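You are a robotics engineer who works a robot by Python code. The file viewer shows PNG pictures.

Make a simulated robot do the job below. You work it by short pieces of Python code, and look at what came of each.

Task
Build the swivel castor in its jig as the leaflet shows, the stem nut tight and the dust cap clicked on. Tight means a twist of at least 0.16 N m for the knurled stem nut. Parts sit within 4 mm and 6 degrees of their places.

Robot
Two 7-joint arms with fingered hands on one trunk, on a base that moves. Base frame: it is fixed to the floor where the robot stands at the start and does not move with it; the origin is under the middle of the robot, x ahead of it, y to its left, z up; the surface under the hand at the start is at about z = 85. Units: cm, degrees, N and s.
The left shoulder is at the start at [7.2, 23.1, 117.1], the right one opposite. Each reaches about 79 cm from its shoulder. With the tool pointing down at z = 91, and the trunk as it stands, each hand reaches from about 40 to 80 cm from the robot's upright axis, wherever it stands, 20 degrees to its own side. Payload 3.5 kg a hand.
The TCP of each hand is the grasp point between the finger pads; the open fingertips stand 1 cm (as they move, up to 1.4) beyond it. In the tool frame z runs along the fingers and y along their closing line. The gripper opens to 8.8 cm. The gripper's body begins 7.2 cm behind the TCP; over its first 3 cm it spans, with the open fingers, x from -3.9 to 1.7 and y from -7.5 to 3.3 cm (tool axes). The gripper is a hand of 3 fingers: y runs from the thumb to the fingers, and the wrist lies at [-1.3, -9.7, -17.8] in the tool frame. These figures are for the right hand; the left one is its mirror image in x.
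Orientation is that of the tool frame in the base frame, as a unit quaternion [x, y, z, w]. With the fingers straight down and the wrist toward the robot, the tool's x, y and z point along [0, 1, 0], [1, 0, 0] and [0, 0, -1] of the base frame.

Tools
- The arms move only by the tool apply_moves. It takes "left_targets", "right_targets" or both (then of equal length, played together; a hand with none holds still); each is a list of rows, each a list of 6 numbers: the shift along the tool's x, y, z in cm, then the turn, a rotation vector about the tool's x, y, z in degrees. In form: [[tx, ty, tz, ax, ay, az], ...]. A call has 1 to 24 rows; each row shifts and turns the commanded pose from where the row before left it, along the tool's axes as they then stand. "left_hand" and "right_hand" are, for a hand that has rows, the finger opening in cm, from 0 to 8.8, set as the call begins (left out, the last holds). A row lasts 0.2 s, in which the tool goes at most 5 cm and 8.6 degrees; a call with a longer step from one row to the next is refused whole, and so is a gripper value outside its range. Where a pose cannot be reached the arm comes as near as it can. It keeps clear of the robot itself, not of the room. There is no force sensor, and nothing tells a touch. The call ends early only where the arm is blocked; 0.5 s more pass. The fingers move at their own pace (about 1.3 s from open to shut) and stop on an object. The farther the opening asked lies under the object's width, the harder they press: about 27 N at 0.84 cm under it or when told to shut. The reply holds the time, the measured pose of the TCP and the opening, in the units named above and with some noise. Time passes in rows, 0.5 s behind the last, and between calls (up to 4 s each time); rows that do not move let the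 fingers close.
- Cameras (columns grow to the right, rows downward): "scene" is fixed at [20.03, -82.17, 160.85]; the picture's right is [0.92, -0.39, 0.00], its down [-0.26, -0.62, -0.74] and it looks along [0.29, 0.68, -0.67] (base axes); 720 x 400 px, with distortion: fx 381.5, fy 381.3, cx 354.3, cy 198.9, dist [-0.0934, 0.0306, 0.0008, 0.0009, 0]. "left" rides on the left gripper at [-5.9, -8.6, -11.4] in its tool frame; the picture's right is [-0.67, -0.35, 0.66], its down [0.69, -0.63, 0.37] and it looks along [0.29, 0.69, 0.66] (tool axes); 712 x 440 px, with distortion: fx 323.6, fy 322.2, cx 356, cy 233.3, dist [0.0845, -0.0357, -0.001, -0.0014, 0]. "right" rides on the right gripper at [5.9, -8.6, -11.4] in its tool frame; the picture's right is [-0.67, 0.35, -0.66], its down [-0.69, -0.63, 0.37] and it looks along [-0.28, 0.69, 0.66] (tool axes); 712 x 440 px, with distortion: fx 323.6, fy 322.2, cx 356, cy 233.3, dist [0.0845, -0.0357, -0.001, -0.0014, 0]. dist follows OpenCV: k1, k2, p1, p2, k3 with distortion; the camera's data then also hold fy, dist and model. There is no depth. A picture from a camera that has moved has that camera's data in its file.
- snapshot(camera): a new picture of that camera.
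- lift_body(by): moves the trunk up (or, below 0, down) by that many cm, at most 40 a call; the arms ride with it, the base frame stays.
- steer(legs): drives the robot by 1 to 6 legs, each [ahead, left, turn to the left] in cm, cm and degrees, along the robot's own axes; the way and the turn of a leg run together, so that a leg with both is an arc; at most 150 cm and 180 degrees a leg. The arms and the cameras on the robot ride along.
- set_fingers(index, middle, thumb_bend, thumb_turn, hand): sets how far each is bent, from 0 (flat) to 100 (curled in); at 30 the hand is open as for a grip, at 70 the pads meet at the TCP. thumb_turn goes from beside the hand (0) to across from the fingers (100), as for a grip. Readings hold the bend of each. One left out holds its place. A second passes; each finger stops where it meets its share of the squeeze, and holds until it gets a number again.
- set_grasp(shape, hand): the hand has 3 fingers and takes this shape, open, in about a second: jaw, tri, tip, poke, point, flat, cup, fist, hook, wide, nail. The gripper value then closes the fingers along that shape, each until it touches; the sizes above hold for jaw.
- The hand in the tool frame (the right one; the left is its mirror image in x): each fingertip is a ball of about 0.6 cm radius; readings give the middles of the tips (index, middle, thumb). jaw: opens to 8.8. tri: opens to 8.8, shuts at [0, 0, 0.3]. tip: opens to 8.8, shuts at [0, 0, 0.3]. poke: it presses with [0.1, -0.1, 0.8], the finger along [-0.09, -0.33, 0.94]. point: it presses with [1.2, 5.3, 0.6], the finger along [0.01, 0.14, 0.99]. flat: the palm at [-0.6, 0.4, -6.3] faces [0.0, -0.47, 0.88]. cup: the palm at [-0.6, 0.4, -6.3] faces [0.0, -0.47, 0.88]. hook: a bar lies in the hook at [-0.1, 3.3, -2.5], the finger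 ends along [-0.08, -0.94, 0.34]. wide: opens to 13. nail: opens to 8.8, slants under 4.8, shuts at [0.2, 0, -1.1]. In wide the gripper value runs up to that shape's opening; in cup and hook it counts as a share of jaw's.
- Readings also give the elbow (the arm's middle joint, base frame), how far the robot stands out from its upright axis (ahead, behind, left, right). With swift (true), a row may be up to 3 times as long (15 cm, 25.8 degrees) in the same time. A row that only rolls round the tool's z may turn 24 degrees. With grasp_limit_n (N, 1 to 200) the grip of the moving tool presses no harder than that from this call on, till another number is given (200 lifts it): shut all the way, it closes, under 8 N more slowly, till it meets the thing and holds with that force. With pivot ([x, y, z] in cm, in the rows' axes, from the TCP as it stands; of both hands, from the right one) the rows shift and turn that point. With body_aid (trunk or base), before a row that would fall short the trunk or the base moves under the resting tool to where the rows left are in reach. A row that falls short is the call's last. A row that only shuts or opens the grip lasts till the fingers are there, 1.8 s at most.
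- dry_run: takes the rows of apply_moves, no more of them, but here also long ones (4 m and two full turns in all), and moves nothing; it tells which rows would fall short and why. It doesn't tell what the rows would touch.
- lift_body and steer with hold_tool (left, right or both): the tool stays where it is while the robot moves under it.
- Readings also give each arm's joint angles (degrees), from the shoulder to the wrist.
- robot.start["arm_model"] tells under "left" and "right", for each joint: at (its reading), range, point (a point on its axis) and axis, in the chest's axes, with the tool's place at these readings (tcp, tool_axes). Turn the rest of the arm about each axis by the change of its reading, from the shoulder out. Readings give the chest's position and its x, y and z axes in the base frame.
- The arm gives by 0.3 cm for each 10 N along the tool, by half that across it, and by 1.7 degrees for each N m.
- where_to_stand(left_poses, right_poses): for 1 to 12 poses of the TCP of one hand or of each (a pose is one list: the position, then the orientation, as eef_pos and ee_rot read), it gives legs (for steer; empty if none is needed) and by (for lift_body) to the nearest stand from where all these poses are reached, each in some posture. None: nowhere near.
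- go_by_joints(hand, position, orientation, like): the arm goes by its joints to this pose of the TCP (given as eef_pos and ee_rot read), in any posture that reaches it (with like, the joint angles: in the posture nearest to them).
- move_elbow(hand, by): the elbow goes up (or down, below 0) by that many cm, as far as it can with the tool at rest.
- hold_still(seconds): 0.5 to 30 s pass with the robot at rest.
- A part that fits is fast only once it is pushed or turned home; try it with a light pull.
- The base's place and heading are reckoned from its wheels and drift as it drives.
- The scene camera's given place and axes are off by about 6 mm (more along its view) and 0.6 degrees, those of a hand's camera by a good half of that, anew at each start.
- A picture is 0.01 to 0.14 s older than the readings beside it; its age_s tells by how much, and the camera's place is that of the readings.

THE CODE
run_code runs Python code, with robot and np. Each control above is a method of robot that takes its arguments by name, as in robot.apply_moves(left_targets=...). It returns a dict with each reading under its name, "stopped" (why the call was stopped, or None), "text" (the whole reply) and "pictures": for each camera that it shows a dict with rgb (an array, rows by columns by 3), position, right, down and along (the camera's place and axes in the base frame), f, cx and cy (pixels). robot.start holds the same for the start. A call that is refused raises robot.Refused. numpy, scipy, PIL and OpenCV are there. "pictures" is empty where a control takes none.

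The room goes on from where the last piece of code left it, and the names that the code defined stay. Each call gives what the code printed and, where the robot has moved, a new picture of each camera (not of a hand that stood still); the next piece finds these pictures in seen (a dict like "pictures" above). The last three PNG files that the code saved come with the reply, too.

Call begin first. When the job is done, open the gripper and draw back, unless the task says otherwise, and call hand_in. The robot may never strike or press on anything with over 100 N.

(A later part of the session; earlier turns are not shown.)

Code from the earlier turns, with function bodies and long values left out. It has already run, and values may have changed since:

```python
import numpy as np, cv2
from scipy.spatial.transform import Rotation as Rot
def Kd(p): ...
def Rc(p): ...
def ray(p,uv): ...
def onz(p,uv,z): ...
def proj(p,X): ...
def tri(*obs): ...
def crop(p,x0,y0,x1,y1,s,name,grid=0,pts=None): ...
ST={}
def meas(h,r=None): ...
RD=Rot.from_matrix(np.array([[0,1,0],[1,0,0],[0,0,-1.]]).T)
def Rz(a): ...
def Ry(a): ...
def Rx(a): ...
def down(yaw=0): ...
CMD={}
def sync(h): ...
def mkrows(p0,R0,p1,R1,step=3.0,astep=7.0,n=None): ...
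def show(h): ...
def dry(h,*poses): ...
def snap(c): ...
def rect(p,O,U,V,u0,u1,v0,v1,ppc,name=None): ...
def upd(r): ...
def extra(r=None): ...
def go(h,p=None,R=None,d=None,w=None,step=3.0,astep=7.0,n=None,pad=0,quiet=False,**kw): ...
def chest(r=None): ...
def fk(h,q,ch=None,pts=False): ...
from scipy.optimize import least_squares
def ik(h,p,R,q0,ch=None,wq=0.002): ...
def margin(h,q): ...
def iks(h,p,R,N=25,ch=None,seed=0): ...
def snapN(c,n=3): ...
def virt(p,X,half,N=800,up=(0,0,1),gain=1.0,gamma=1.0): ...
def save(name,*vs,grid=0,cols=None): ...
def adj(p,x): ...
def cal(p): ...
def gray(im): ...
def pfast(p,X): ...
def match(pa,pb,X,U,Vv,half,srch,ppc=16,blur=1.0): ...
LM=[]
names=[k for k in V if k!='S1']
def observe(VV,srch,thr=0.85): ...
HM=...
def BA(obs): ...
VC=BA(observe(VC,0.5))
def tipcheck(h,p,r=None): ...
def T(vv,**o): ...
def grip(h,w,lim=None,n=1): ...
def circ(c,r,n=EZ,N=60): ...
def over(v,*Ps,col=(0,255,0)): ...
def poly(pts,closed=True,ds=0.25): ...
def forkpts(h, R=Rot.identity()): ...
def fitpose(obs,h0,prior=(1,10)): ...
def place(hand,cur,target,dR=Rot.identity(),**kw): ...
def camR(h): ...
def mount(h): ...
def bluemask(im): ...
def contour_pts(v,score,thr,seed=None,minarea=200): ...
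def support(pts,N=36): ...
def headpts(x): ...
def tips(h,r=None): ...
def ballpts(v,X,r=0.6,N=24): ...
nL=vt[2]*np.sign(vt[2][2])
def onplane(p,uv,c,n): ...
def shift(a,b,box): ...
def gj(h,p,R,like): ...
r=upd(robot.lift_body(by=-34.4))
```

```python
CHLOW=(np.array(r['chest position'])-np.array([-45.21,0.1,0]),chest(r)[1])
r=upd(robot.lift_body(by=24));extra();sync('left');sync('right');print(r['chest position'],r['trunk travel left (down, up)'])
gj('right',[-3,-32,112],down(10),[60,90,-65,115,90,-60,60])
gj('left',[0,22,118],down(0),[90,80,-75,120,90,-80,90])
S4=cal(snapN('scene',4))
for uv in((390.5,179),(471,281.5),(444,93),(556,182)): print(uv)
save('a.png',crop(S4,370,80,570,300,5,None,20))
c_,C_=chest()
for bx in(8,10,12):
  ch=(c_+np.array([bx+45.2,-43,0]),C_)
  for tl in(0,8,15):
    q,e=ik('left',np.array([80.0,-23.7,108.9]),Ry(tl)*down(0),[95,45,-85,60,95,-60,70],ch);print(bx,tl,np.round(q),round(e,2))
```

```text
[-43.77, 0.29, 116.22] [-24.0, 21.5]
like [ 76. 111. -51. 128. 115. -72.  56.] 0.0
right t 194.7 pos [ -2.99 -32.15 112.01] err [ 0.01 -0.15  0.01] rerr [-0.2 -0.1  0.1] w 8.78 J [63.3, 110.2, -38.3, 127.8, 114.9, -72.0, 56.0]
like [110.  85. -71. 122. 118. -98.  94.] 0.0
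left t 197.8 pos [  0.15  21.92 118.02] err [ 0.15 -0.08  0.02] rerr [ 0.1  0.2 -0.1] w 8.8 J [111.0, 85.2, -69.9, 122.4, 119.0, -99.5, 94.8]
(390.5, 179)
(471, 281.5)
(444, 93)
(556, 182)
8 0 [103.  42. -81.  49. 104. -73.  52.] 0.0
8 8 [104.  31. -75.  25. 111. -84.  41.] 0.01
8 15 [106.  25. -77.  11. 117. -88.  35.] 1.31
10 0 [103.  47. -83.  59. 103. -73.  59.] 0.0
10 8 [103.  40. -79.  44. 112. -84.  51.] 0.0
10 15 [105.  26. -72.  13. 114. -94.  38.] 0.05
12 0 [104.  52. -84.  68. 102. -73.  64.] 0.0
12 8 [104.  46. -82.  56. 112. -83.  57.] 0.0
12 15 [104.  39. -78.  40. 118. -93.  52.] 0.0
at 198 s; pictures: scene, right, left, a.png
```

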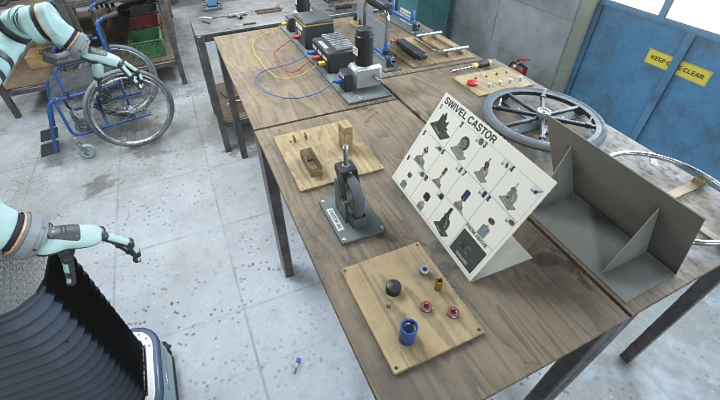

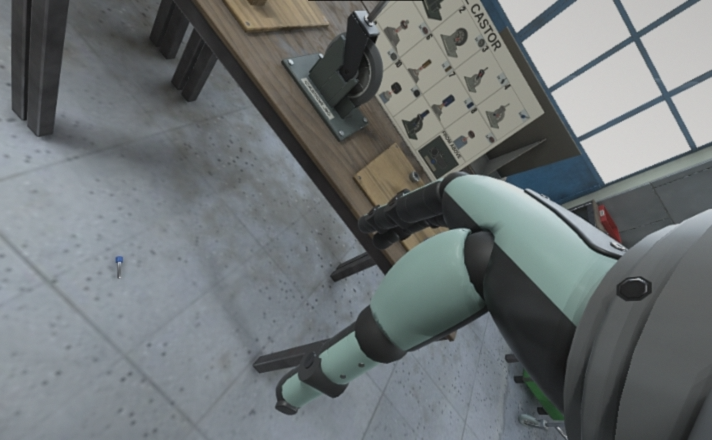

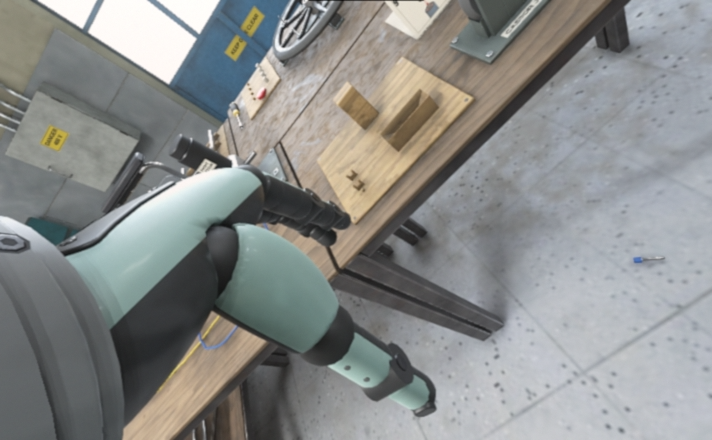

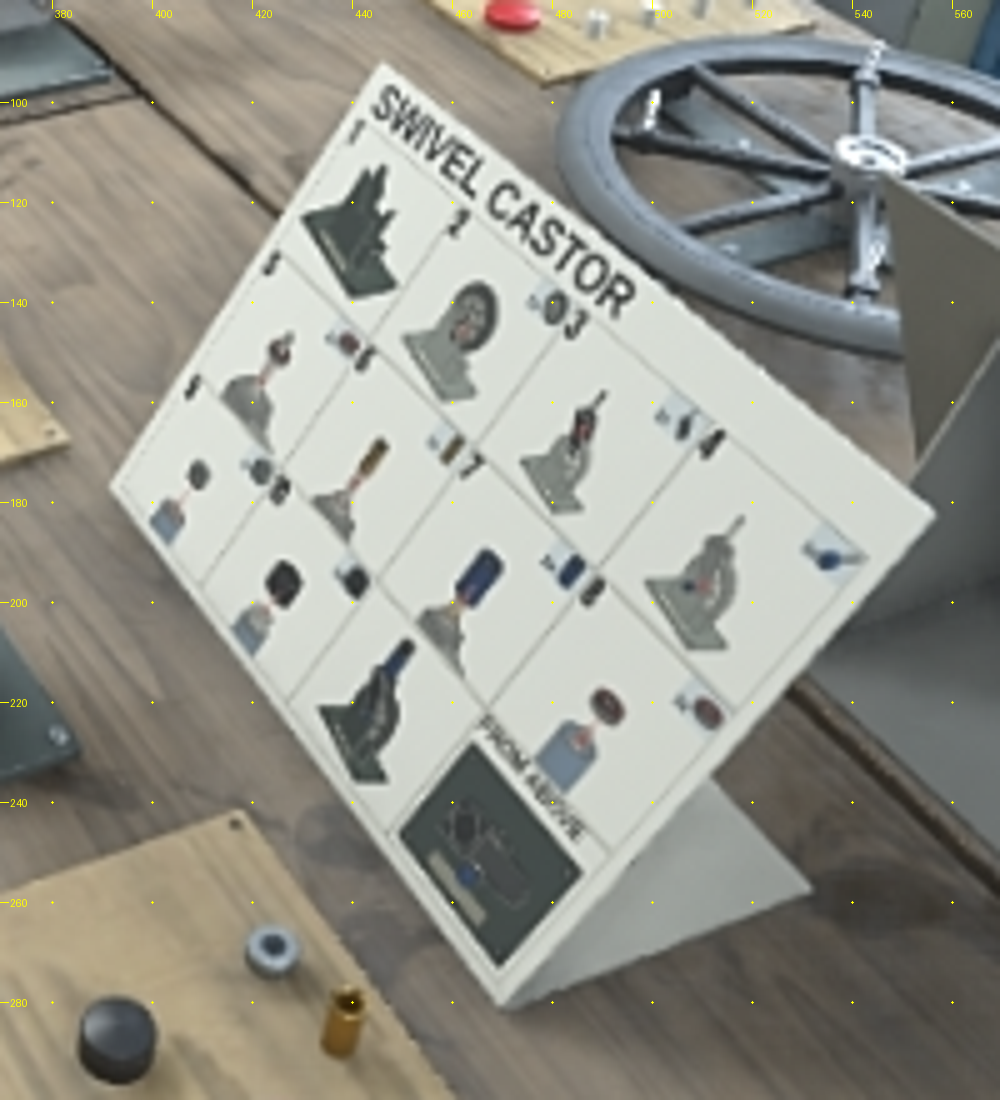

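```python
def drive(*legs,**kw):
    r=upd(robot.steer(legs=[[float(x) for x in l] for l in legs],**kw));extra();print('base',r['robot x, y, heading']);sync('left');sync('right')
drive([0,-42.5,0],[45,0,0])
drive([10,0,0])
A=cal(snapN('left',3))
print(meas('left')[0])
```

```text
base [-0.07, -42.88, -0.3]
base [10.11, -42.98, -0.4]
[ 55.2  -21.88 117.88]
at 205 s; pictures: scene, right, left
```

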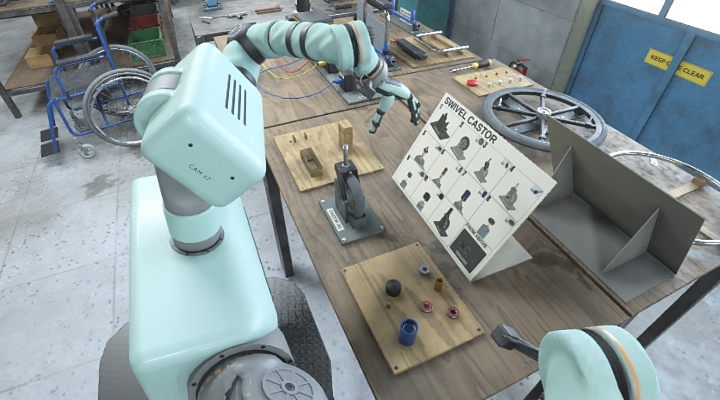

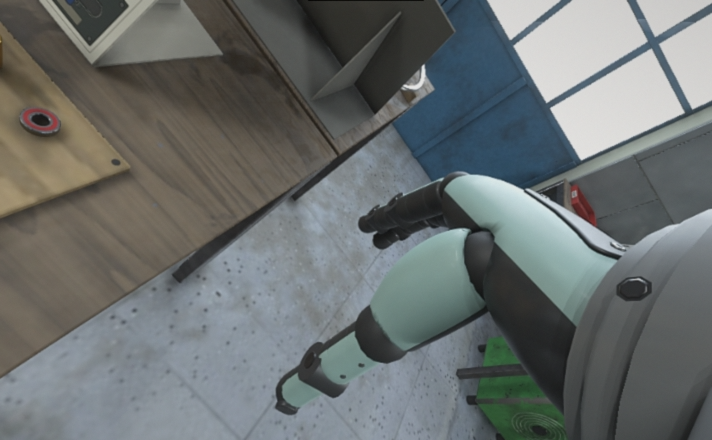

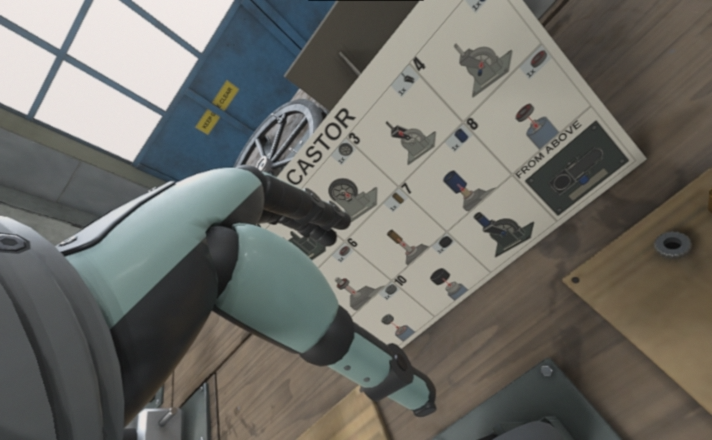

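```python
src6=r'''
def visible(p,L,X,n):
    d=X-p['position'];D=np.linalg.norm(d)
    if d@p['along']/D<0.6: return 0
    uv=pfast(p,X)
    if not(8<uv[0]<p['rgb'].shape[1]-8 and 8<uv[1]<p['rgb'].shape[0]-8): return 0
    if p['cam']!='scene':
        u=uv[0] if p['cam']=='right' else 712-uv[0]
        if cv2.pointPolygonTest(HM,(float(u),float(uv[1])),True)>-8: return 0
    cs=abs(n@d)/D
    return 0 if cs<0.3 else cs**.7/D
def TF(x,X,c): return Rot.from_rotvec(x[3:6],degrees=True).apply(np.array(X)-c)+c+x[:3]
def register(ps,group,x0=None,sig=(3,3,.1,.1,.1,3),srch=(1.5,0.6),thr=0.8,verbose=True):
    Ls=[L for L in LM if L['n'].startswith(group) and L.get('patch') is not None]
    c=np.mean([L['X'] for L in Ls],0);x=np.zeros(6) if x0 is None else np.array(x0,float);xi=x.copy();ppc=16
    for sr in srch:
        obs=[];R=Rot.from_rotvec(x[3:6],degrees=True)
        for p in ps:
            for L in Ls:
                X=TF(x,L['X'],c);U=R.apply(L['U']);W=R.apply(L['V'])
                if not visible(p,L,X,np.cross(U,W)): continue
                hh=L['half']+sr
                B=gray(rect(p,X,U,W,-hh,hh+1e-6,-hh,hh+1e-6,ppc));B=cv2.GaussianBlur(B,(0,0),1.5)
                C=cv2.matchTemplate(B,L['patch'],cv2.TM_CCOEFF_NORMED);j,i=np.unravel_index(C.argmax(),C.shape)
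                if i in(0,C.shape[1]-1) or j in(0,C.shape[0]-1) or C[j,i]<thr: continue
                dx=.5*(C[j,i-1]-C[j,i+1])/(C[j,i-1]-2*C[j,i]+C[j,i+1]);dy=.5*(C[j-1,i]-C[j+1,i])/(C[j-1,i]-2*C[j,i]+C[j+1,i])
                obs.append((p,L['X'],pfast(p,X+U*((i+dx)/ppc-sr)+W*((j+dy)/ppc-sr))))
        if not obs: print('no matches');return None,c
        s=least_squares(lambda y:np.r_[np.ravel([(pfast(p,TF(y,X,c))-uv)/.4 for p,X,uv in obs]),(y-xi)/np.array(sig)],x,loss='soft_l1')
        x=s.x
    if verbose: print(group,'n',len(obs),'rms',round(float(np.std(s.fun[:-6])*.4),2),'x',np.round(x,2),'c',np.round(c,1))
    return x,c
'''
open('h6.py','w').write(src6); exec(src6)
for L in LM:
    n=np.cross(L['U'],L['V']);sc_=[(visible(VC[k],L,L['X'],n),k) for k in names if k[0]!='S' and not(L['n'][0] in 'jl' and k in())]
    sc_.sort(reverse=True);k=sc_[0][1];hh=L['half']
    L['patch']=cv2.GaussianBlur(gray(rect(VC[k],L['X'],L['U'],L['V'],-hh,hh+1e-6,-hh,hh+1e-6,16)),(0,0),1.5);L['ref']=k
for L in LM:
    if L['n']=='lab': L['n']='jlab'
xl,cl=register([A],'leaf');register([A],('rt','j'));register([S4],'leaf')
Rr=Rz(40)*Ry(-25)*RD
dry('right',([70,-60,100],Rr),([77,-55,92],Rr))
go('right',[70,-60,100],Rr,quiet=True);go('right',[77,-55,92],Rr,pad=1)
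B=cal(snapN('right',4))
save('a.png',virt(B,[77,-43,89],13,900,gamma=1),virt(B,[84,-44.7,85.2],3,900),grid=50)
```

```text
leaf n 22 rms 0.14 x [ 0.38 -0.48  0.16 -0.06 -0.02 -1.16] c [ 72.5 -24.4  96.8]
('rt', 'j') n 2 rms 0.18 x [ 0.07 -0.43 -0.03  0.    0.01 -0.42] c [ 47.7 -22.8  86.2]
leaf n 26 rms 0.09 x [ 0.4   0.11 -0.01  0.01 -0.01 -0.87] c [ 72.5 -24.4  96.8]
every row is in reach
right fingertips at the last pose, as now bent (base frame): [[80.1, -51.6, 94.0], [81.1, -52.6, 93.9], [73.5, -57.8, 89.9]]
right t 208.9 pos [ 76.93 -54.94  92.  ] err [-0.07  0.06  0.  ] rerr [-0.1 -0.2  0. ] w 8.78 J [60.8, 42.8, -49.2, 74.5, 81.0, -32.9, 0.8]
at 209 s; pictures: scene, right, a.png
```

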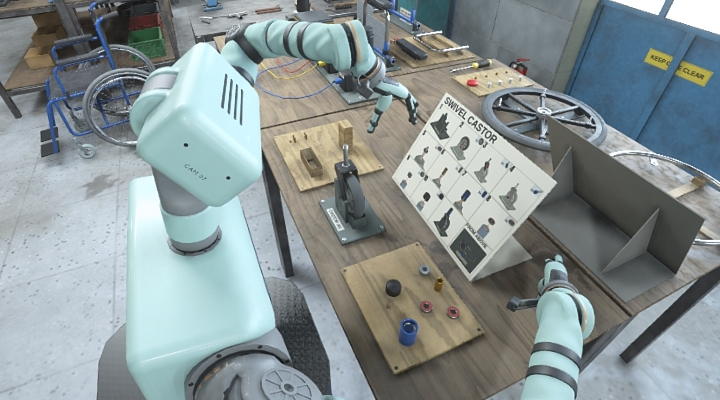

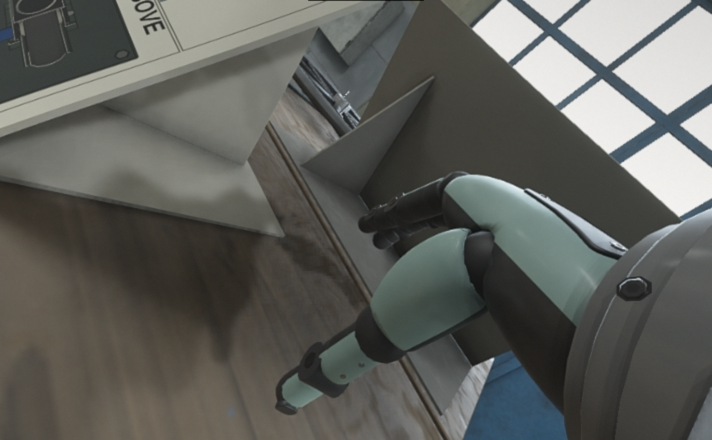

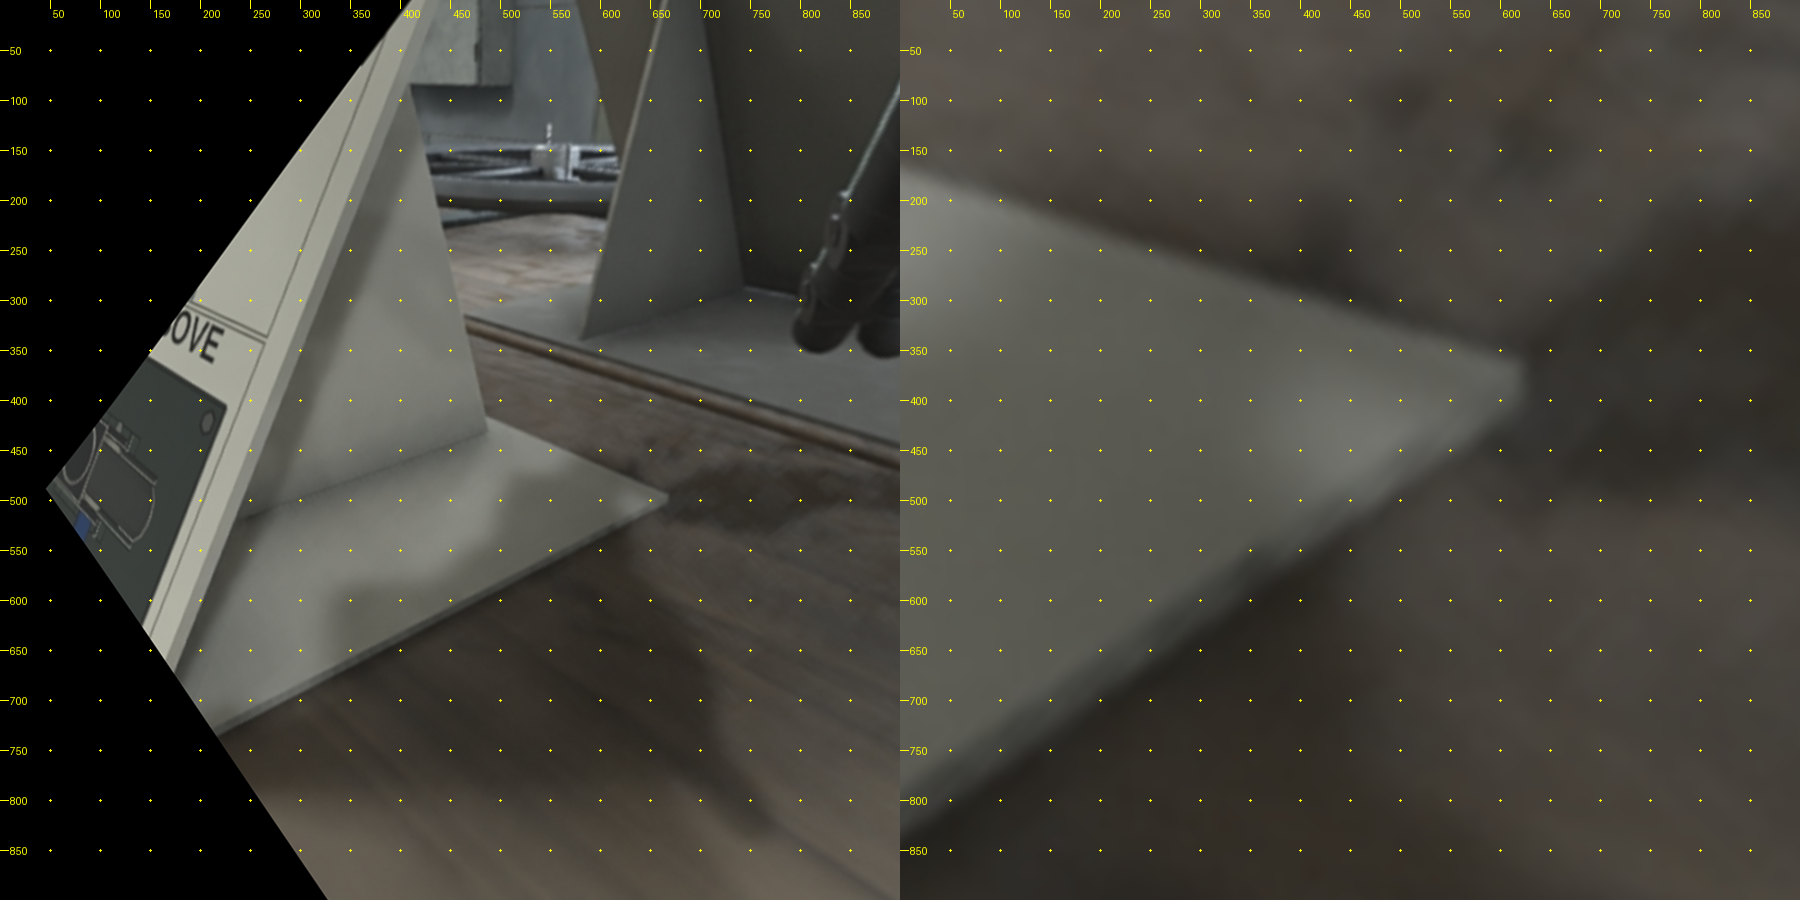

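```python
go('right',[60,-72,108],down(15),quiet=True)
dS=np.array([-0.5,0,-0.866])
top0=np.array([81.0,-23.74,111.37])
Pg=TF(xl,top0+2.8*dS-0.27*nL,cl);Pg[2]-=0.1;print(Pg)
Rg=Rz(xl[5])*Ry(10)*RD
tcp=Pg-Rg.apply([0,0,0.28])
dry('left',([77.5,Pg[1],114],down(xl[5])),(tcp+[-1,0,1.5],Rz(xl[5])*Ry(5)*RD),(tcp,Rg),(tcp+[-2,0,5],Rg),(tcp+[-7,0,12],Rg))
go('left',[77.5,Pg[1],114],down(xl[5]),quiet=True)
go('left',tcp+[-1,0,1.5],Rz(xl[5])*Ry(5)*RD,step=1.5,quiet=True)
go('left',tcp,Rg,step=0.8,pad=1)
```

```text
[ 80.221 -24.359 108.873]
every row is in reach
left fingertips at the last pose, as now bent (base frame): [[78.0, -24.9, 120.3], [78.0, -23.5, 120.2], [68.2, -24.2, 122.1]]
left t 217.0 pos [ 80.29 -24.34 109.19] err [0.02 0.02 0.04] rerr [ 0.1 -0.2  0.1] w 8.8 J [101.3, 37.1, -67.9, 37.6, 106.8, -90.9, 48.8]
at 217 s; pictures: scene, right, left
```

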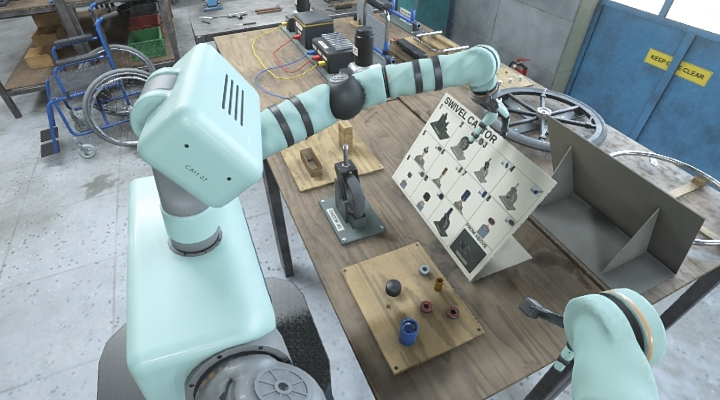

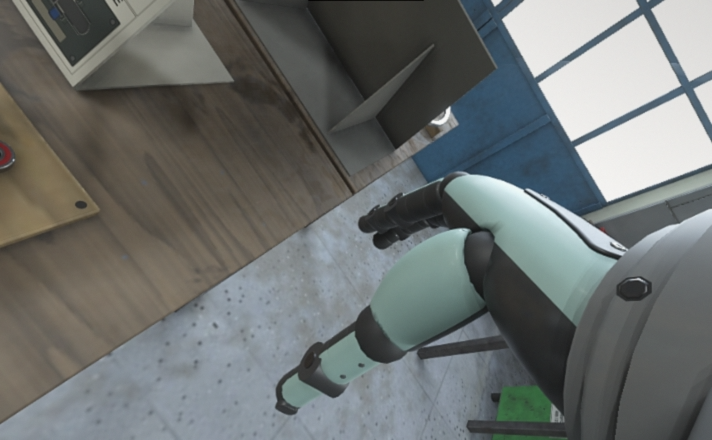

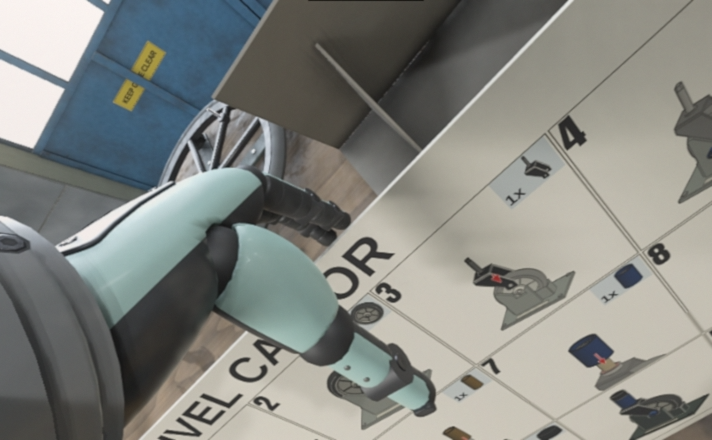

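```python
grip('left',0,200)
A=cal(snapN('left',2));x1,_=register([A],'leaf',xl,sig=(1,1,1,5,5,5))
xs=x1
for i in range(3):
    go('left',d=[-0.2,0,1.2],step=0.6)
    S_=cal(snapN('scene',2));A=cal(snapN('left',2));xs,_=register([S_,A],'leaf',xs+np.array([0,0,0.9,0,-2,0]),sig=(2,2,2,5,10,5),srch=(2.5,1,0.5))
print(ST['r']['left_fingertips'])
```

```text
left t 220.7 pos [ 80.27 -24.3  109.17] err [-0.    0.06  0.02] rerr [ 0.1 -0.1  0.1] w 0.0 J [101.3, 37.1, -67.9, 37.5, 106.8, -90.9, 48.7]
[[-0.45, 0.42, 0.29], [0.83, 0.39, 0.36], [-0.01, -0.66, 0.23]] [71.0, 70.0, 71.0, 100.0]
leaf n 8 rms 0.21 x [ 0.32 -0.3   0.01 -0.1   0.01 -1.12] c [ 72.5 -24.4  96.8]
left t 221.7 pos [ 79.9  -24.33 110.51] err [-0.17  0.03  0.16] rerr [ 0.1 -0.1  0.1] w 0.0 J [102.2, 37.7, -67.5, 38.2, 107.5, -92.6, 49.6]
leaf n 31 rms 0.78 x [ 1.23 -0.65  0.61  0.36 -4.98  2.98] c [ 72.5 -24.4  96.8]
left t 222.8 pos [ 79.75 -24.34 111.68] err [-0.12  0.02  0.13] rerr [ 0.1 -0.1  0.1] w 0.0 J [103.3, 37.7, -67.0, 37.7, 108.1, -94.1, 49.9]
leaf n 23 rms 1.11 x [  2.64  -1.04   1.3    1.27 -11.57   7.06] c [ 72.5 -24.4  96.8]
left t 223.9 pos [ 79.56 -24.29 112.81] err [-0.11  0.07  0.06] rerr [ 0.1 -0.1  0.1] w 0.0 J [104.3, 37.8, -66.6, 37.3, 108.8, -95.7, 50.2]
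leaf n 38 rms 0.59 x [  3.01  -0.58   2.24   3.17 -15.42   9.84] c [ 72.5 -24.4  96.8]
[[-0.45, 0.44, 0.21], [0.94, 0.26, 0.3], [-0.23, -0.56, 0.24]]
at 224 s; pictures: scene, left
```

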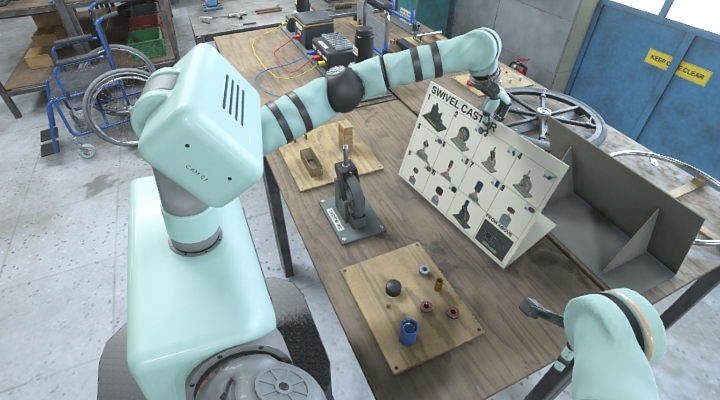

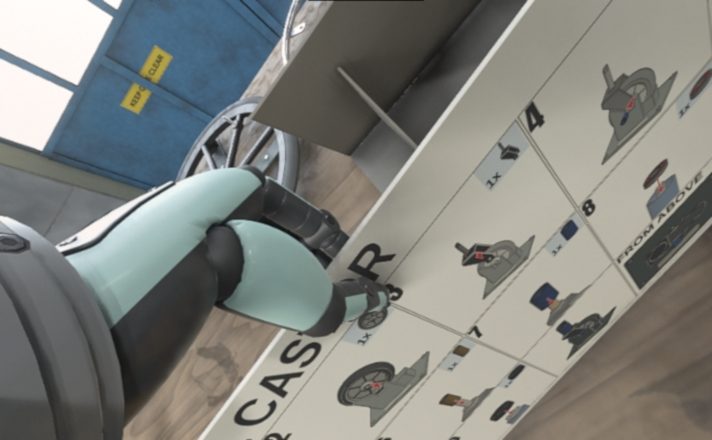

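```python
LC=dict(TL=[81.215,-2.70,111.37],TR=[80.81,-44.77,111.37],FL=[66.3,-2.82,85.0],FR=[65.9,-44.62,85.0],EL=[85.4,-2.9,85.0],ER=[85.0,-44.8,85.0])
def lcorners(x): return {k:np.round(TF(x,v,cl),2) for k,v in LC.items()}
def lgrip(x,h='left'):
    # TCP in the leaflet's home frame: (along top edge, depth below top edge, off the face)
    p=meas(h)[0]+meas(h)[1].apply([0,0,.28]);q=Rot.from_rotvec(x[3:6],degrees=True).inv().apply(p-cl-x[:3])+cl-top0
    return np.round([q[1],q@dS,q@nL],2)
def ltrack(x,scene=True,srch=(1.5,0.5),h='left'):
    ps=[cal(snapN(h,2))]+([cal(snapN('scene',2))] if scene else [])
    return register(ps,'leaf',x,sig=(2,2,2,10,10,10),srch=srch)[0]
xs=ltrack(xs,False);print(lcorners(xs),lgrip(xs))
go('left',d=[-0.5,0,2],step=0.6)
xs=ltrack(xs+np.array([-0.3,0,2,0,-1,0]),False,(2.5,1,.5));print(lcorners(xs),lgrip(xs),ST['r']['left_fingertips'])
upd(robot.hold_still(seconds=4))
xs=ltrack(xs,False);print(lcorners(xs),lgrip(xs),ST['r']['left_fingertips'])
```

```text
leaf n 12 rms 0.15 x [  3.1   -0.61   2.08   2.99 -15.44   9.61] c [ 72.5 -24.4  96.8]
{'TL': array([ 76.35,  -3.35, 115.87]), 'TR': array([ 83.2 , -44.84, 114.54]), 'FL': array([69.07, -3.88, 86.46]), 'FR': array([ 75.88, -45.1 ,  85.15]), 'EL': array([87.23, -0.94, 91.6 ]), 'ER': array([ 94.05, -42.26,  90.29])} [-0.22  2.65 -0.4 ]
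left t 225.1 pos [ 78.99 -24.18 114.94] err [-0.18  0.18  0.19] rerr [ 0.1 -0.1  0.1] w 0.0 J [106.1, 38.3, -65.8, 37.1, 109.9, -98.6, 51.1]
leaf n 12 rms 0.15 x [  2.64  -0.65   4.     3.06 -15.67  10.02] c [ 72.5 -24.4  96.8]
{'TL': array([ 75.67,  -3.39, 117.8 ]), 'TR': array([ 82.82, -44.83, 116.48]), 'FL': array([68.52, -3.95, 88.37]), 'FR': array([ 75.62, -45.13,  87.05]), 'EL': array([86.64, -0.89, 93.58]), 'ER': array([ 93.76, -42.16,  92.27])} [-0.08  2.47 -0.32] [[-0.45, 0.44, 0.21], [0.94, 0.26, 0.3], [-0.23, -0.56, 0.24]]
leaf n 12 rms 0.16 x [  2.59  -0.59   3.96   2.74 -15.48   8.68] c [ 72.5 -24.4  96.8]
{'TL': array([ 76.2 ,  -3.31, 117.7 ]), 'TR': array([ 82.35, -44.91, 116.47]), 'FL': array([68.93, -3.78, 88.3 ]), 'FR': array([ 75.04, -45.11,  87.08]), 'EL': array([87.13, -1.13, 93.44]), 'ER': array([ 93.26, -42.57,  92.21])} [-0.08  2.46 -0.32] [[-0.45, 0.36, 0.25], [0.94, 0.26, 0.3], [-0.13, -0.63, 0.16]]
at 229 s; pictures: scene, left
```

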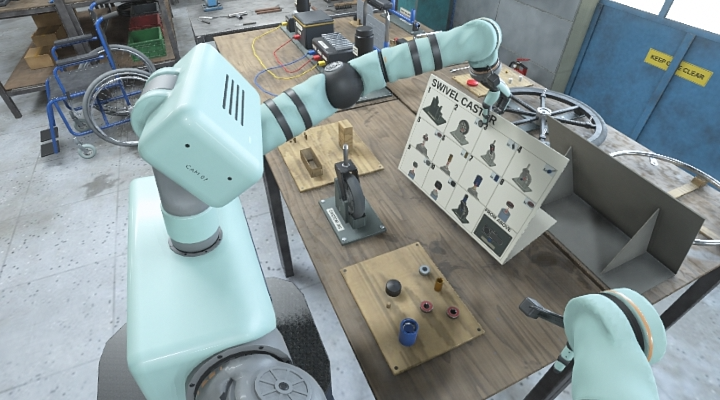

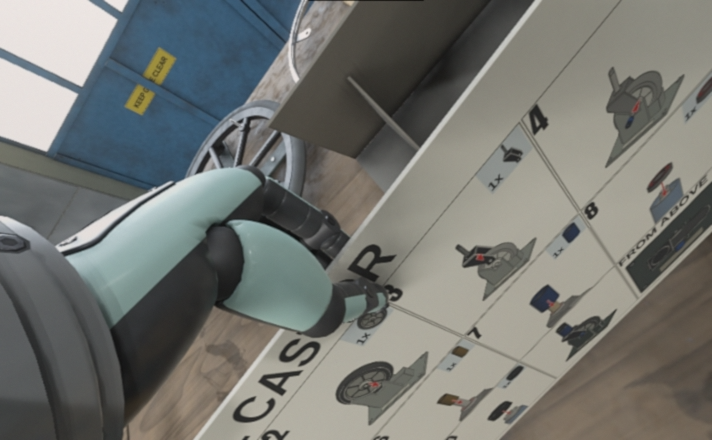

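```python
def track_after(fn,h='left',srch=(2.5,1,.5)):
    global xs
    p0,R0=meas(h);fn();p1,R1=meas(h);D=R1*R0.inv()
    Rn=D*Rot.from_rotvec(xs[3:],degrees=True);cn=p1+D.apply(cl+xs[:3]-p0)
    x=np.r_[cn-cl,Rn.as_rotvec(degrees=True)]
    y=ltrack(x,False,srch,h)
    xs=x if y is None else y
    print(lcorners(xs),'grip',lgrip(xs,h),'ypr',np.round(Rot.from_rotvec(xs[3:],degrees=True).as_euler('ZYX',degrees=True),1),ST['r'][h+'_fingertips'])
track_after(lambda:go('left',[74,-24.3,123],step=1.0))
def lift(by,**kw):
    r=upd(robot.lift_body(by=by,**kw));extra();sync('left');sync('right');print('chest',r['chest position'],r['trunk travel left (down, up)'])
track_after(lambda:lift(15))
```

```text
left t 231.5 pos [ 73.69 -24.15 123.2 ] err [-0.31  0.15  0.2 ] rerr [ 0.1 -0.1  0.1] w 0.0 J [111.6, 46.9, -65.4, 51.1, 119.3, -111.2, 64.0]
leaf n 12 rms 0.14 x [ -2.53  -0.41  12.32   3.13 -15.52   8.48] c [ 72.5 -24.4  96.8]
{'TL': array([ 71.13,  -3.25, 126.22]), 'TR': array([ 77.18, -44.86, 124.69]), 'FL': array([63.86, -3.49, 96.81]), 'FR': array([ 69.87, -44.83,  95.29]), 'EL': array([ 82.07,  -0.93, 101.97]), 'ER': array([ 88.1 , -42.37, 100.45])} grip [-0.1   2.57 -0.14] ypr [  8.3 -15.7   2. ] [[-0.45, 0.36, 0.25], [0.94, 0.26, 0.3], [-0.13, -0.63, 0.16]]
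chest [7.7, -43.36, 131.69] [-39.4, 6.1]
leaf n 12 rms 0.14 x [ -2.34  -0.71  27.26   2.35 -15.44   8.29] c [ 72.5 -24.4  96.8]
{'TL': array([ 71.44,  -3.33, 140.87]), 'TR': array([ 77.27, -44.99, 139.88]), 'FL': array([ 64.15,  -3.92, 111.47]), 'FR': array([ 69.95, -45.31, 110.49]), 'EL': array([ 82.37,  -1.39, 116.59]), 'ER': array([ 88.19, -42.87, 115.61])} grip [-0.09  2.65 -0.27] ypr [  8.2 -15.6   1.2] [[-0.45, 0.36, 0.25], [0.94, 0.26, 0.3], [-0.13, -0.63, 0.16]]
at 234 s; pictures: scene, right, left
```

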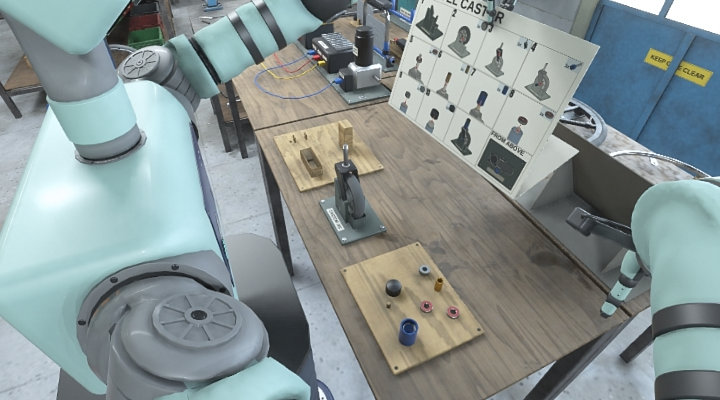

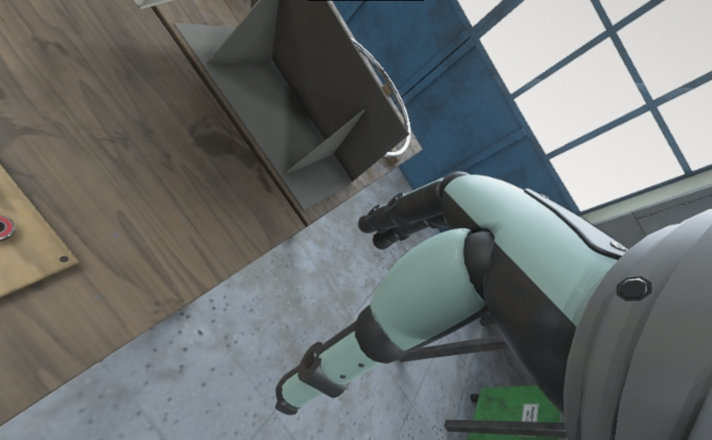

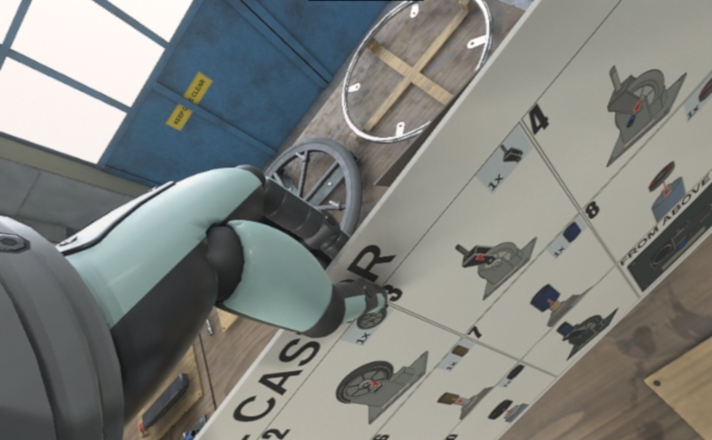

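```python
track_after(lambda:drive([-55,0,0]))
track_after(lambda:go('left',[5,-20,125],Rz(-8)*Ry(12)*RD,step=1.5))
gj('right',[-22,-82,80],Ry(15)*down(10),[10,50,-55,90,50,-50,50])
q=ST['r']['left_joint angles']
for z in(110,95,80,70):
    q,e=ik('left',np.array([1,-19,z]),Rz(-8)*Ry(15)*RD,q);print(z,np.round(q),round(e,2))
```

```text
base [-44.9, -42.83, -0.1]
leaf n 12 rms 0.15 x [-57.93   0.01  27.44   1.92 -15.04   8.54] c [ 72.5 -24.4  96.8]
{'TL': array([ 15.88,  -2.47, 140.86]), 'TR': array([ 21.86, -44.11, 140.18]), 'FL': array([  8.41,  -3.33, 111.51]), 'FR': array([ 14.35, -44.7 , 110.84]), 'EL': array([ 26.66,  -0.69, 116.5 ]), 'ER': array([ 32.61, -42.16, 115.82])} grip [-0.13  2.6  -0.34] ypr [  8.5 -15.1   0.8] [[-0.45, 0.36, 0.25], [0.94, 0.26, 0.3], [-0.13, -0.63, 0.16]]
left t 241.1 pos [  4.92 -20.03 125.03] err [-0.08 -0.03  0.03] rerr [0.1 0.1 0.2] w 0.0 J [69.5, 59.4, -38.4, 98.7, 113.1, -118.6, 79.6]
leaf n 12 rms 0.15 x [-71.69   4.    14.28   1.52 -14.27   2.37] c [ 72.5 -24.4  96.8]
{'TL': array([  4.71,   1.14, 127.79]), 'TR': array([  6.18, -40.89, 126.8 ]), 'FL': array([-3.25,  1.29, 98.56]), 'FR': array([ -1.79, -40.48,  97.58]), 'EL': array([ 15.25,   1.93, 103.27]), 'ER': array([ 16.72, -39.94, 102.29])} grip [-0.17  2.59 -0.14] ypr [  2.2 -14.3   1.2] [[-0.41, 0.41, 0.25], [0.94, 0.26, 0.3], [-0.13, -0.63, 0.16]]
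like [ -5.  71. -47. 103.  42. -32.  47.] 0.0
right t 244.0 pos [-21.91 -81.98  79.99] err [ 0.09  0.02 -0.01] rerr [ 0.  -0.1 -0.3] w 8.78 J [-5.6, 71.3, -47.0, 104.0, 41.1, -32.7, 48.1]
110 [  48.   58.  -39.  108.   94. -105.   75.] 0.0
95 [ 35.  49. -45.  98.  70. -85.  62.] 0.0
80 [ 31.  37. -52.  71.  54. -59.  48.] 0.0
70 [ 35.  20. -55.  34.  55. -34.  25.] 0.0
at 244 s; pictures: scene, right, left
```

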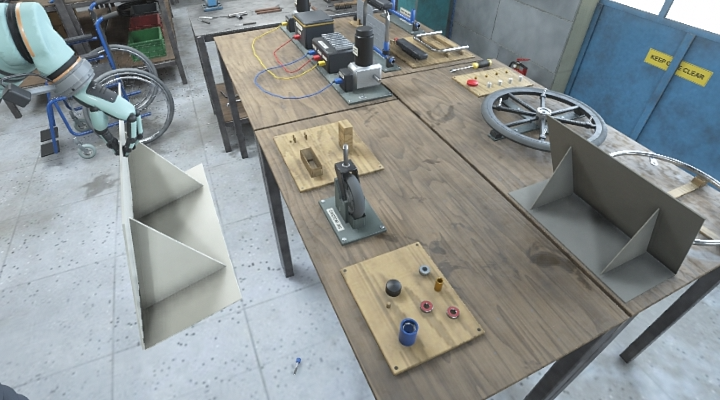

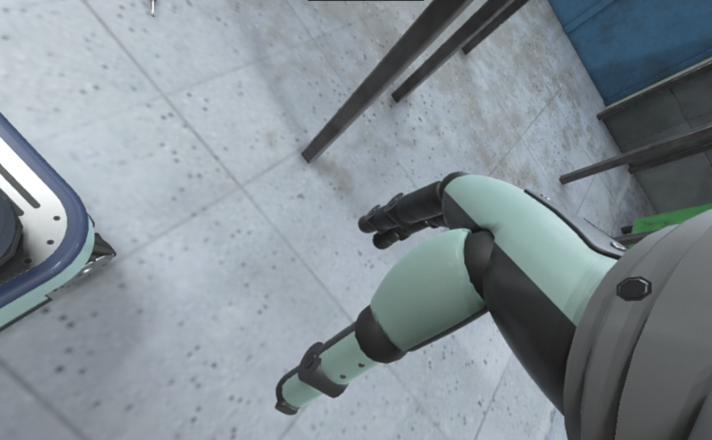

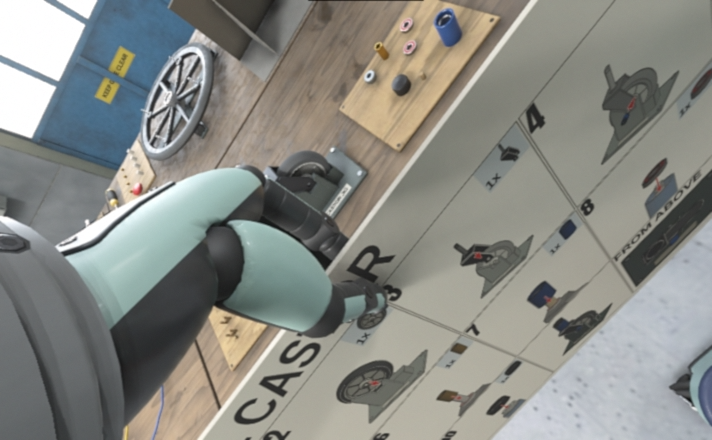

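```python
Rh=Rz(-10)*Ry(15)*RD
track_after(lambda:go('left',[1,-19,82],Rh,step=2.5))
track_after(lambda:lift(-39.3))
print(meas('left')[0],meas('right')[0])
```

```text
left t 248.7 pos [  1.1  -19.04  82.14] err [ 0.1  -0.04  0.14] rerr [ 0.  -0.2  0.2] w 0.0 J [28.6, 37.0, -45.5, 76.8, 54.8, -65.3, 45.5]
leaf n 11 rms 0.16 x [-75.65   5.06 -28.59   0.45 -14.14   0.74] c [ 72.5 -24.4  96.8]
{'TL': array([ 1.45,  2.32, 84.59]), 'TR': array([  1.63, -39.75,  84.24]), 'FL': array([-6.57,  2.27, 55.38]), 'FR': array([ -6.39, -39.53,  55.02]), 'EL': array([11.95,  2.42, 60.05]), 'ER': array([ 12.14, -39.48,  59.69])} grip [-0.32  2.58 -0.22] ypr [  0.7 -14.1   0.4] [[-0.41, 0.41, 0.25], [0.94, 0.26, 0.3], [-0.13, -0.63, 0.16]]
chest [-32.59, -42.97, 88.67] [0.0, 45.5]
leaf n 9 rms 0.27 x [-75.44   5.2  -67.91  -1.79 -15.63  -6.32] c [ 72.5 -24.4  96.8]
{'TL': array([ 3.96,  2.12, 44.92]), 'TR': array([ -1.18, -39.64,  45.48]), 'FL': array([-3.28,  2.35, 15.51]), 'FR': array([ -8.39, -39.14,  16.06]), 'EL': array([14.99,  0.28, 20.67]), 'ER': array([  9.87, -41.31,  21.23])} grip [-0.18  2.54 -0.33] ypr [ -6.2 -15.7  -0.9] [[-0.63, 0.23, 0.17], [0.94, 0.26, 0.3], [0.0, -0.68, 0.14]]
[  1.11 -18.96  42.93] [-21.99 -82.    41.04]
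at 254 s; pictures: scene, right, left
```

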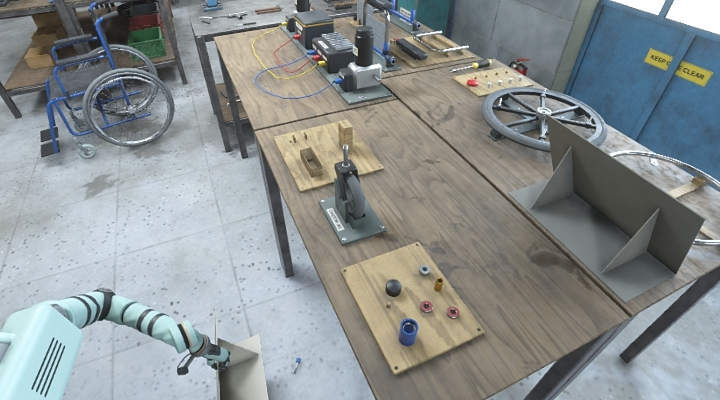

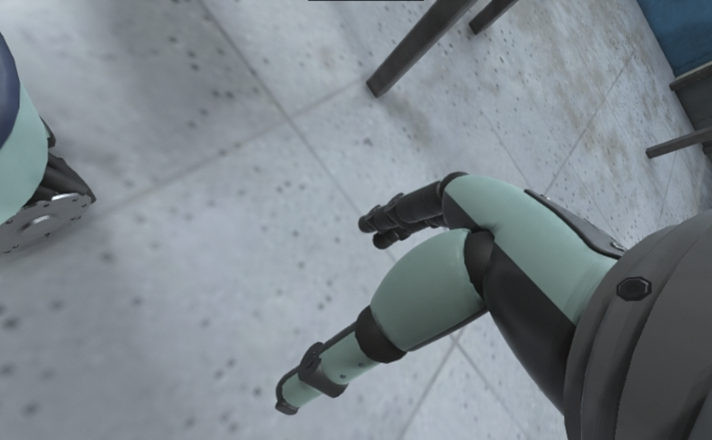

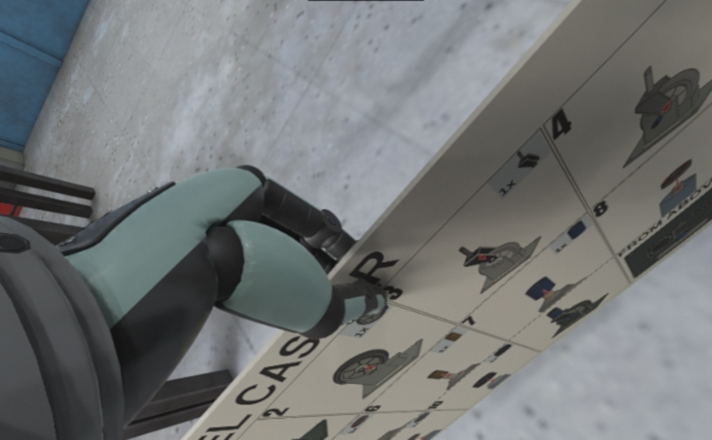

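```python
Rh=Rz(-5)*Ry(20)*RD
track_after(lambda:go('left',[1,-19,32.5],Rh,step=1.5))
dry('right',([-17,-64,36],Rz(55)*Ry(5)*RD))
go('right',[-17,-64,36],Rz(55)*Ry(5)*RD)
track_after(lambda:drive([20,10,0]))
```

```text
left t 256.1 pos [  0.79 -18.95  32.35] err [-0.21  0.05 -0.15] rerr [ 0.   0.3 -0.1] w 0.0 J [28.7, 39.6, -29.2, 98.1, 41.9, -74.2, 56.1]
leaf n 7 rms 0.18 x [-76.15   4.72 -78.19  -0.37 -13.14   0.51] c [ 72.5 -24.4  96.8]
{'TL': array([ 1.35,  2.18, 34.61]), 'TR': array([  1.3 , -39.89,  34.83]), 'FL': array([-7.18,  1.78,  5.54]), 'FR': array([ -7.23, -40.02,   5.76]), 'EL': array([11.42,  1.88,  9.88]), 'ER': array([ 11.37, -40.02,  10.1 ])} grip [-0.06  2.69 -0.18] ypr [  0.6 -13.1  -0.4] [[-0.63, 0.23, 0.17], [0.94, 0.26, 0.3], [-0.12, -0.67, 0.24]]
every row is in reach
right fingertips at the last pose, as now bent (base frame): [[-14.6, -59.7, 35.1], [-13.4, -60.5, 35.0], [-19.8, -68.1, 36.1]]
right t 258.1 pos [-16.97 -63.92  35.78] err [ 0.03  0.08 -0.22] rerr [ 0.1 -0.  -0.1] w 8.78 J [7.2, 60.6, -44.6, 122.2, 20.3, -35.3, 20.7]
base [-25.68, -32.75, 0.2]
leaf n 6 rms 0.24 x [-56.18  14.43 -78.4    0.08 -14.19   4.36] c [ 72.5 -24.4  96.8]
{'TL': array([19.54, 12.16, 34.47]), 'TR': array([ 22.32, -29.82,  34.71]), 'FL': array([11.59, 11.2 ,  5.25]), 'FR': array([ 14.35, -30.51,   5.49]), 'EL': array([30.06, 12.56,  9.93]), 'ER': array([ 32.83, -29.25,  10.17])} grip [ 0.    2.55 -0.21] ypr [  4.4 -14.2  -0.5] [[-0.63, 0.23, 0.17], [0.82, 0.12, 0.32], [-0.13, -0.67, 0.19]]
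at 260 s; pictures: scene, right, left
```

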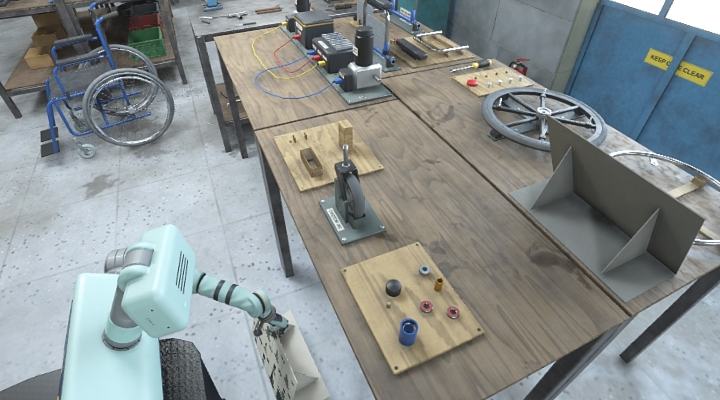

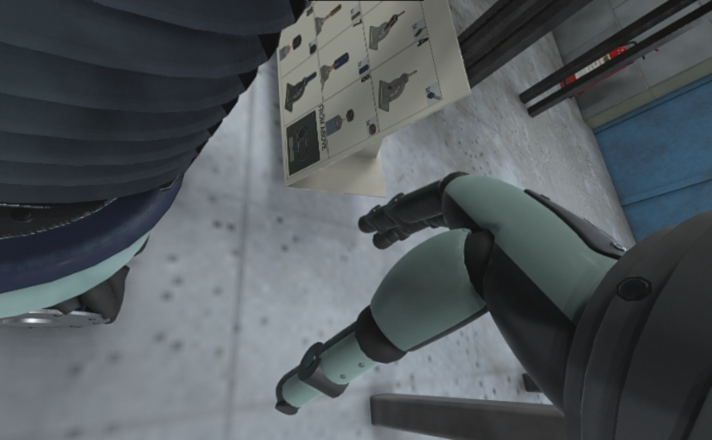

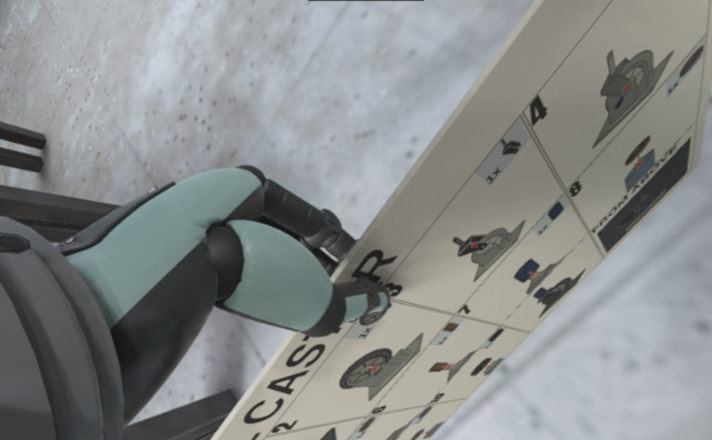

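```python
go('right',d=[2,0,0],R=Rz(55)*Ry(10)*RD,quiet=True)
track_after(lambda:drive([13,0,0]))
track_after(lambda:go('left',[40,-9,32.5],Rz(-8)*Ry(20)*RD,step=1.2))
print(ST['r']['left_elbow'],ST['r']['right_elbow'])
```

```text
base [-12.45, -32.71, -0.2]
leaf n 5 rms 0.21 x [-42.83  14.62 -78.25   1.2  -15.61   4.9 ] c [ 72.5 -24.4  96.8]
{'TL': array([32.23, 12.07, 35.12]), 'TR': array([ 35.51, -29.87,  34.62]), 'FL': array([24.99, 11.59,  5.7 ]), 'FR': array([ 28.26, -30.08,   5.21]), 'EL': array([43.33, 13.07, 10.85]), 'ER': array([ 46.6 , -28.7 ,  10.36])} grip [-0.16  2.77 -0.3 ] ypr [  4.9 -15.6   0.5] [[-0.63, 0.23, 0.17], [0.82, 0.12, 0.32], [-0.13, -0.67, 0.19]]
left t 264.2 pos [39.95 -8.91 32.49] err [-0.05  0.09 -0.01] rerr [ 0.2  0.2 -0. ] w 0.0 J [38.9, 38.3, -29.7, 86.7, 47.4, -72.3, 48.0]
leaf n 6 rms 0.23 x [-36.7   14.58 -78.28   0.11 -14.5    2.39] c [ 72.5 -24.4  96.8]
{'TL': array([39.68, 12.11, 34.72]), 'TR': array([ 41.04, -29.94,  34.76]), 'FL': array([31.86, 11.57,  5.46]), 'FR': array([ 33.21, -30.21,   5.5 ]), 'EL': array([50.34, 12.27, 10.24]), 'ER': array([ 51.69, -29.61,  10.28])} grip [ 0.05  2.55 -0.2 ] ypr [  2.4 -14.5  -0.2] [[-0.63, 0.23, 0.17], [0.82, 0.12, 0.32], [-0.13, -0.67, 0.19]]
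[13.17, 6.43, 61.68] [2.1, -81.4, 69.33]
at 264 s; pictures: scene, right, left
```

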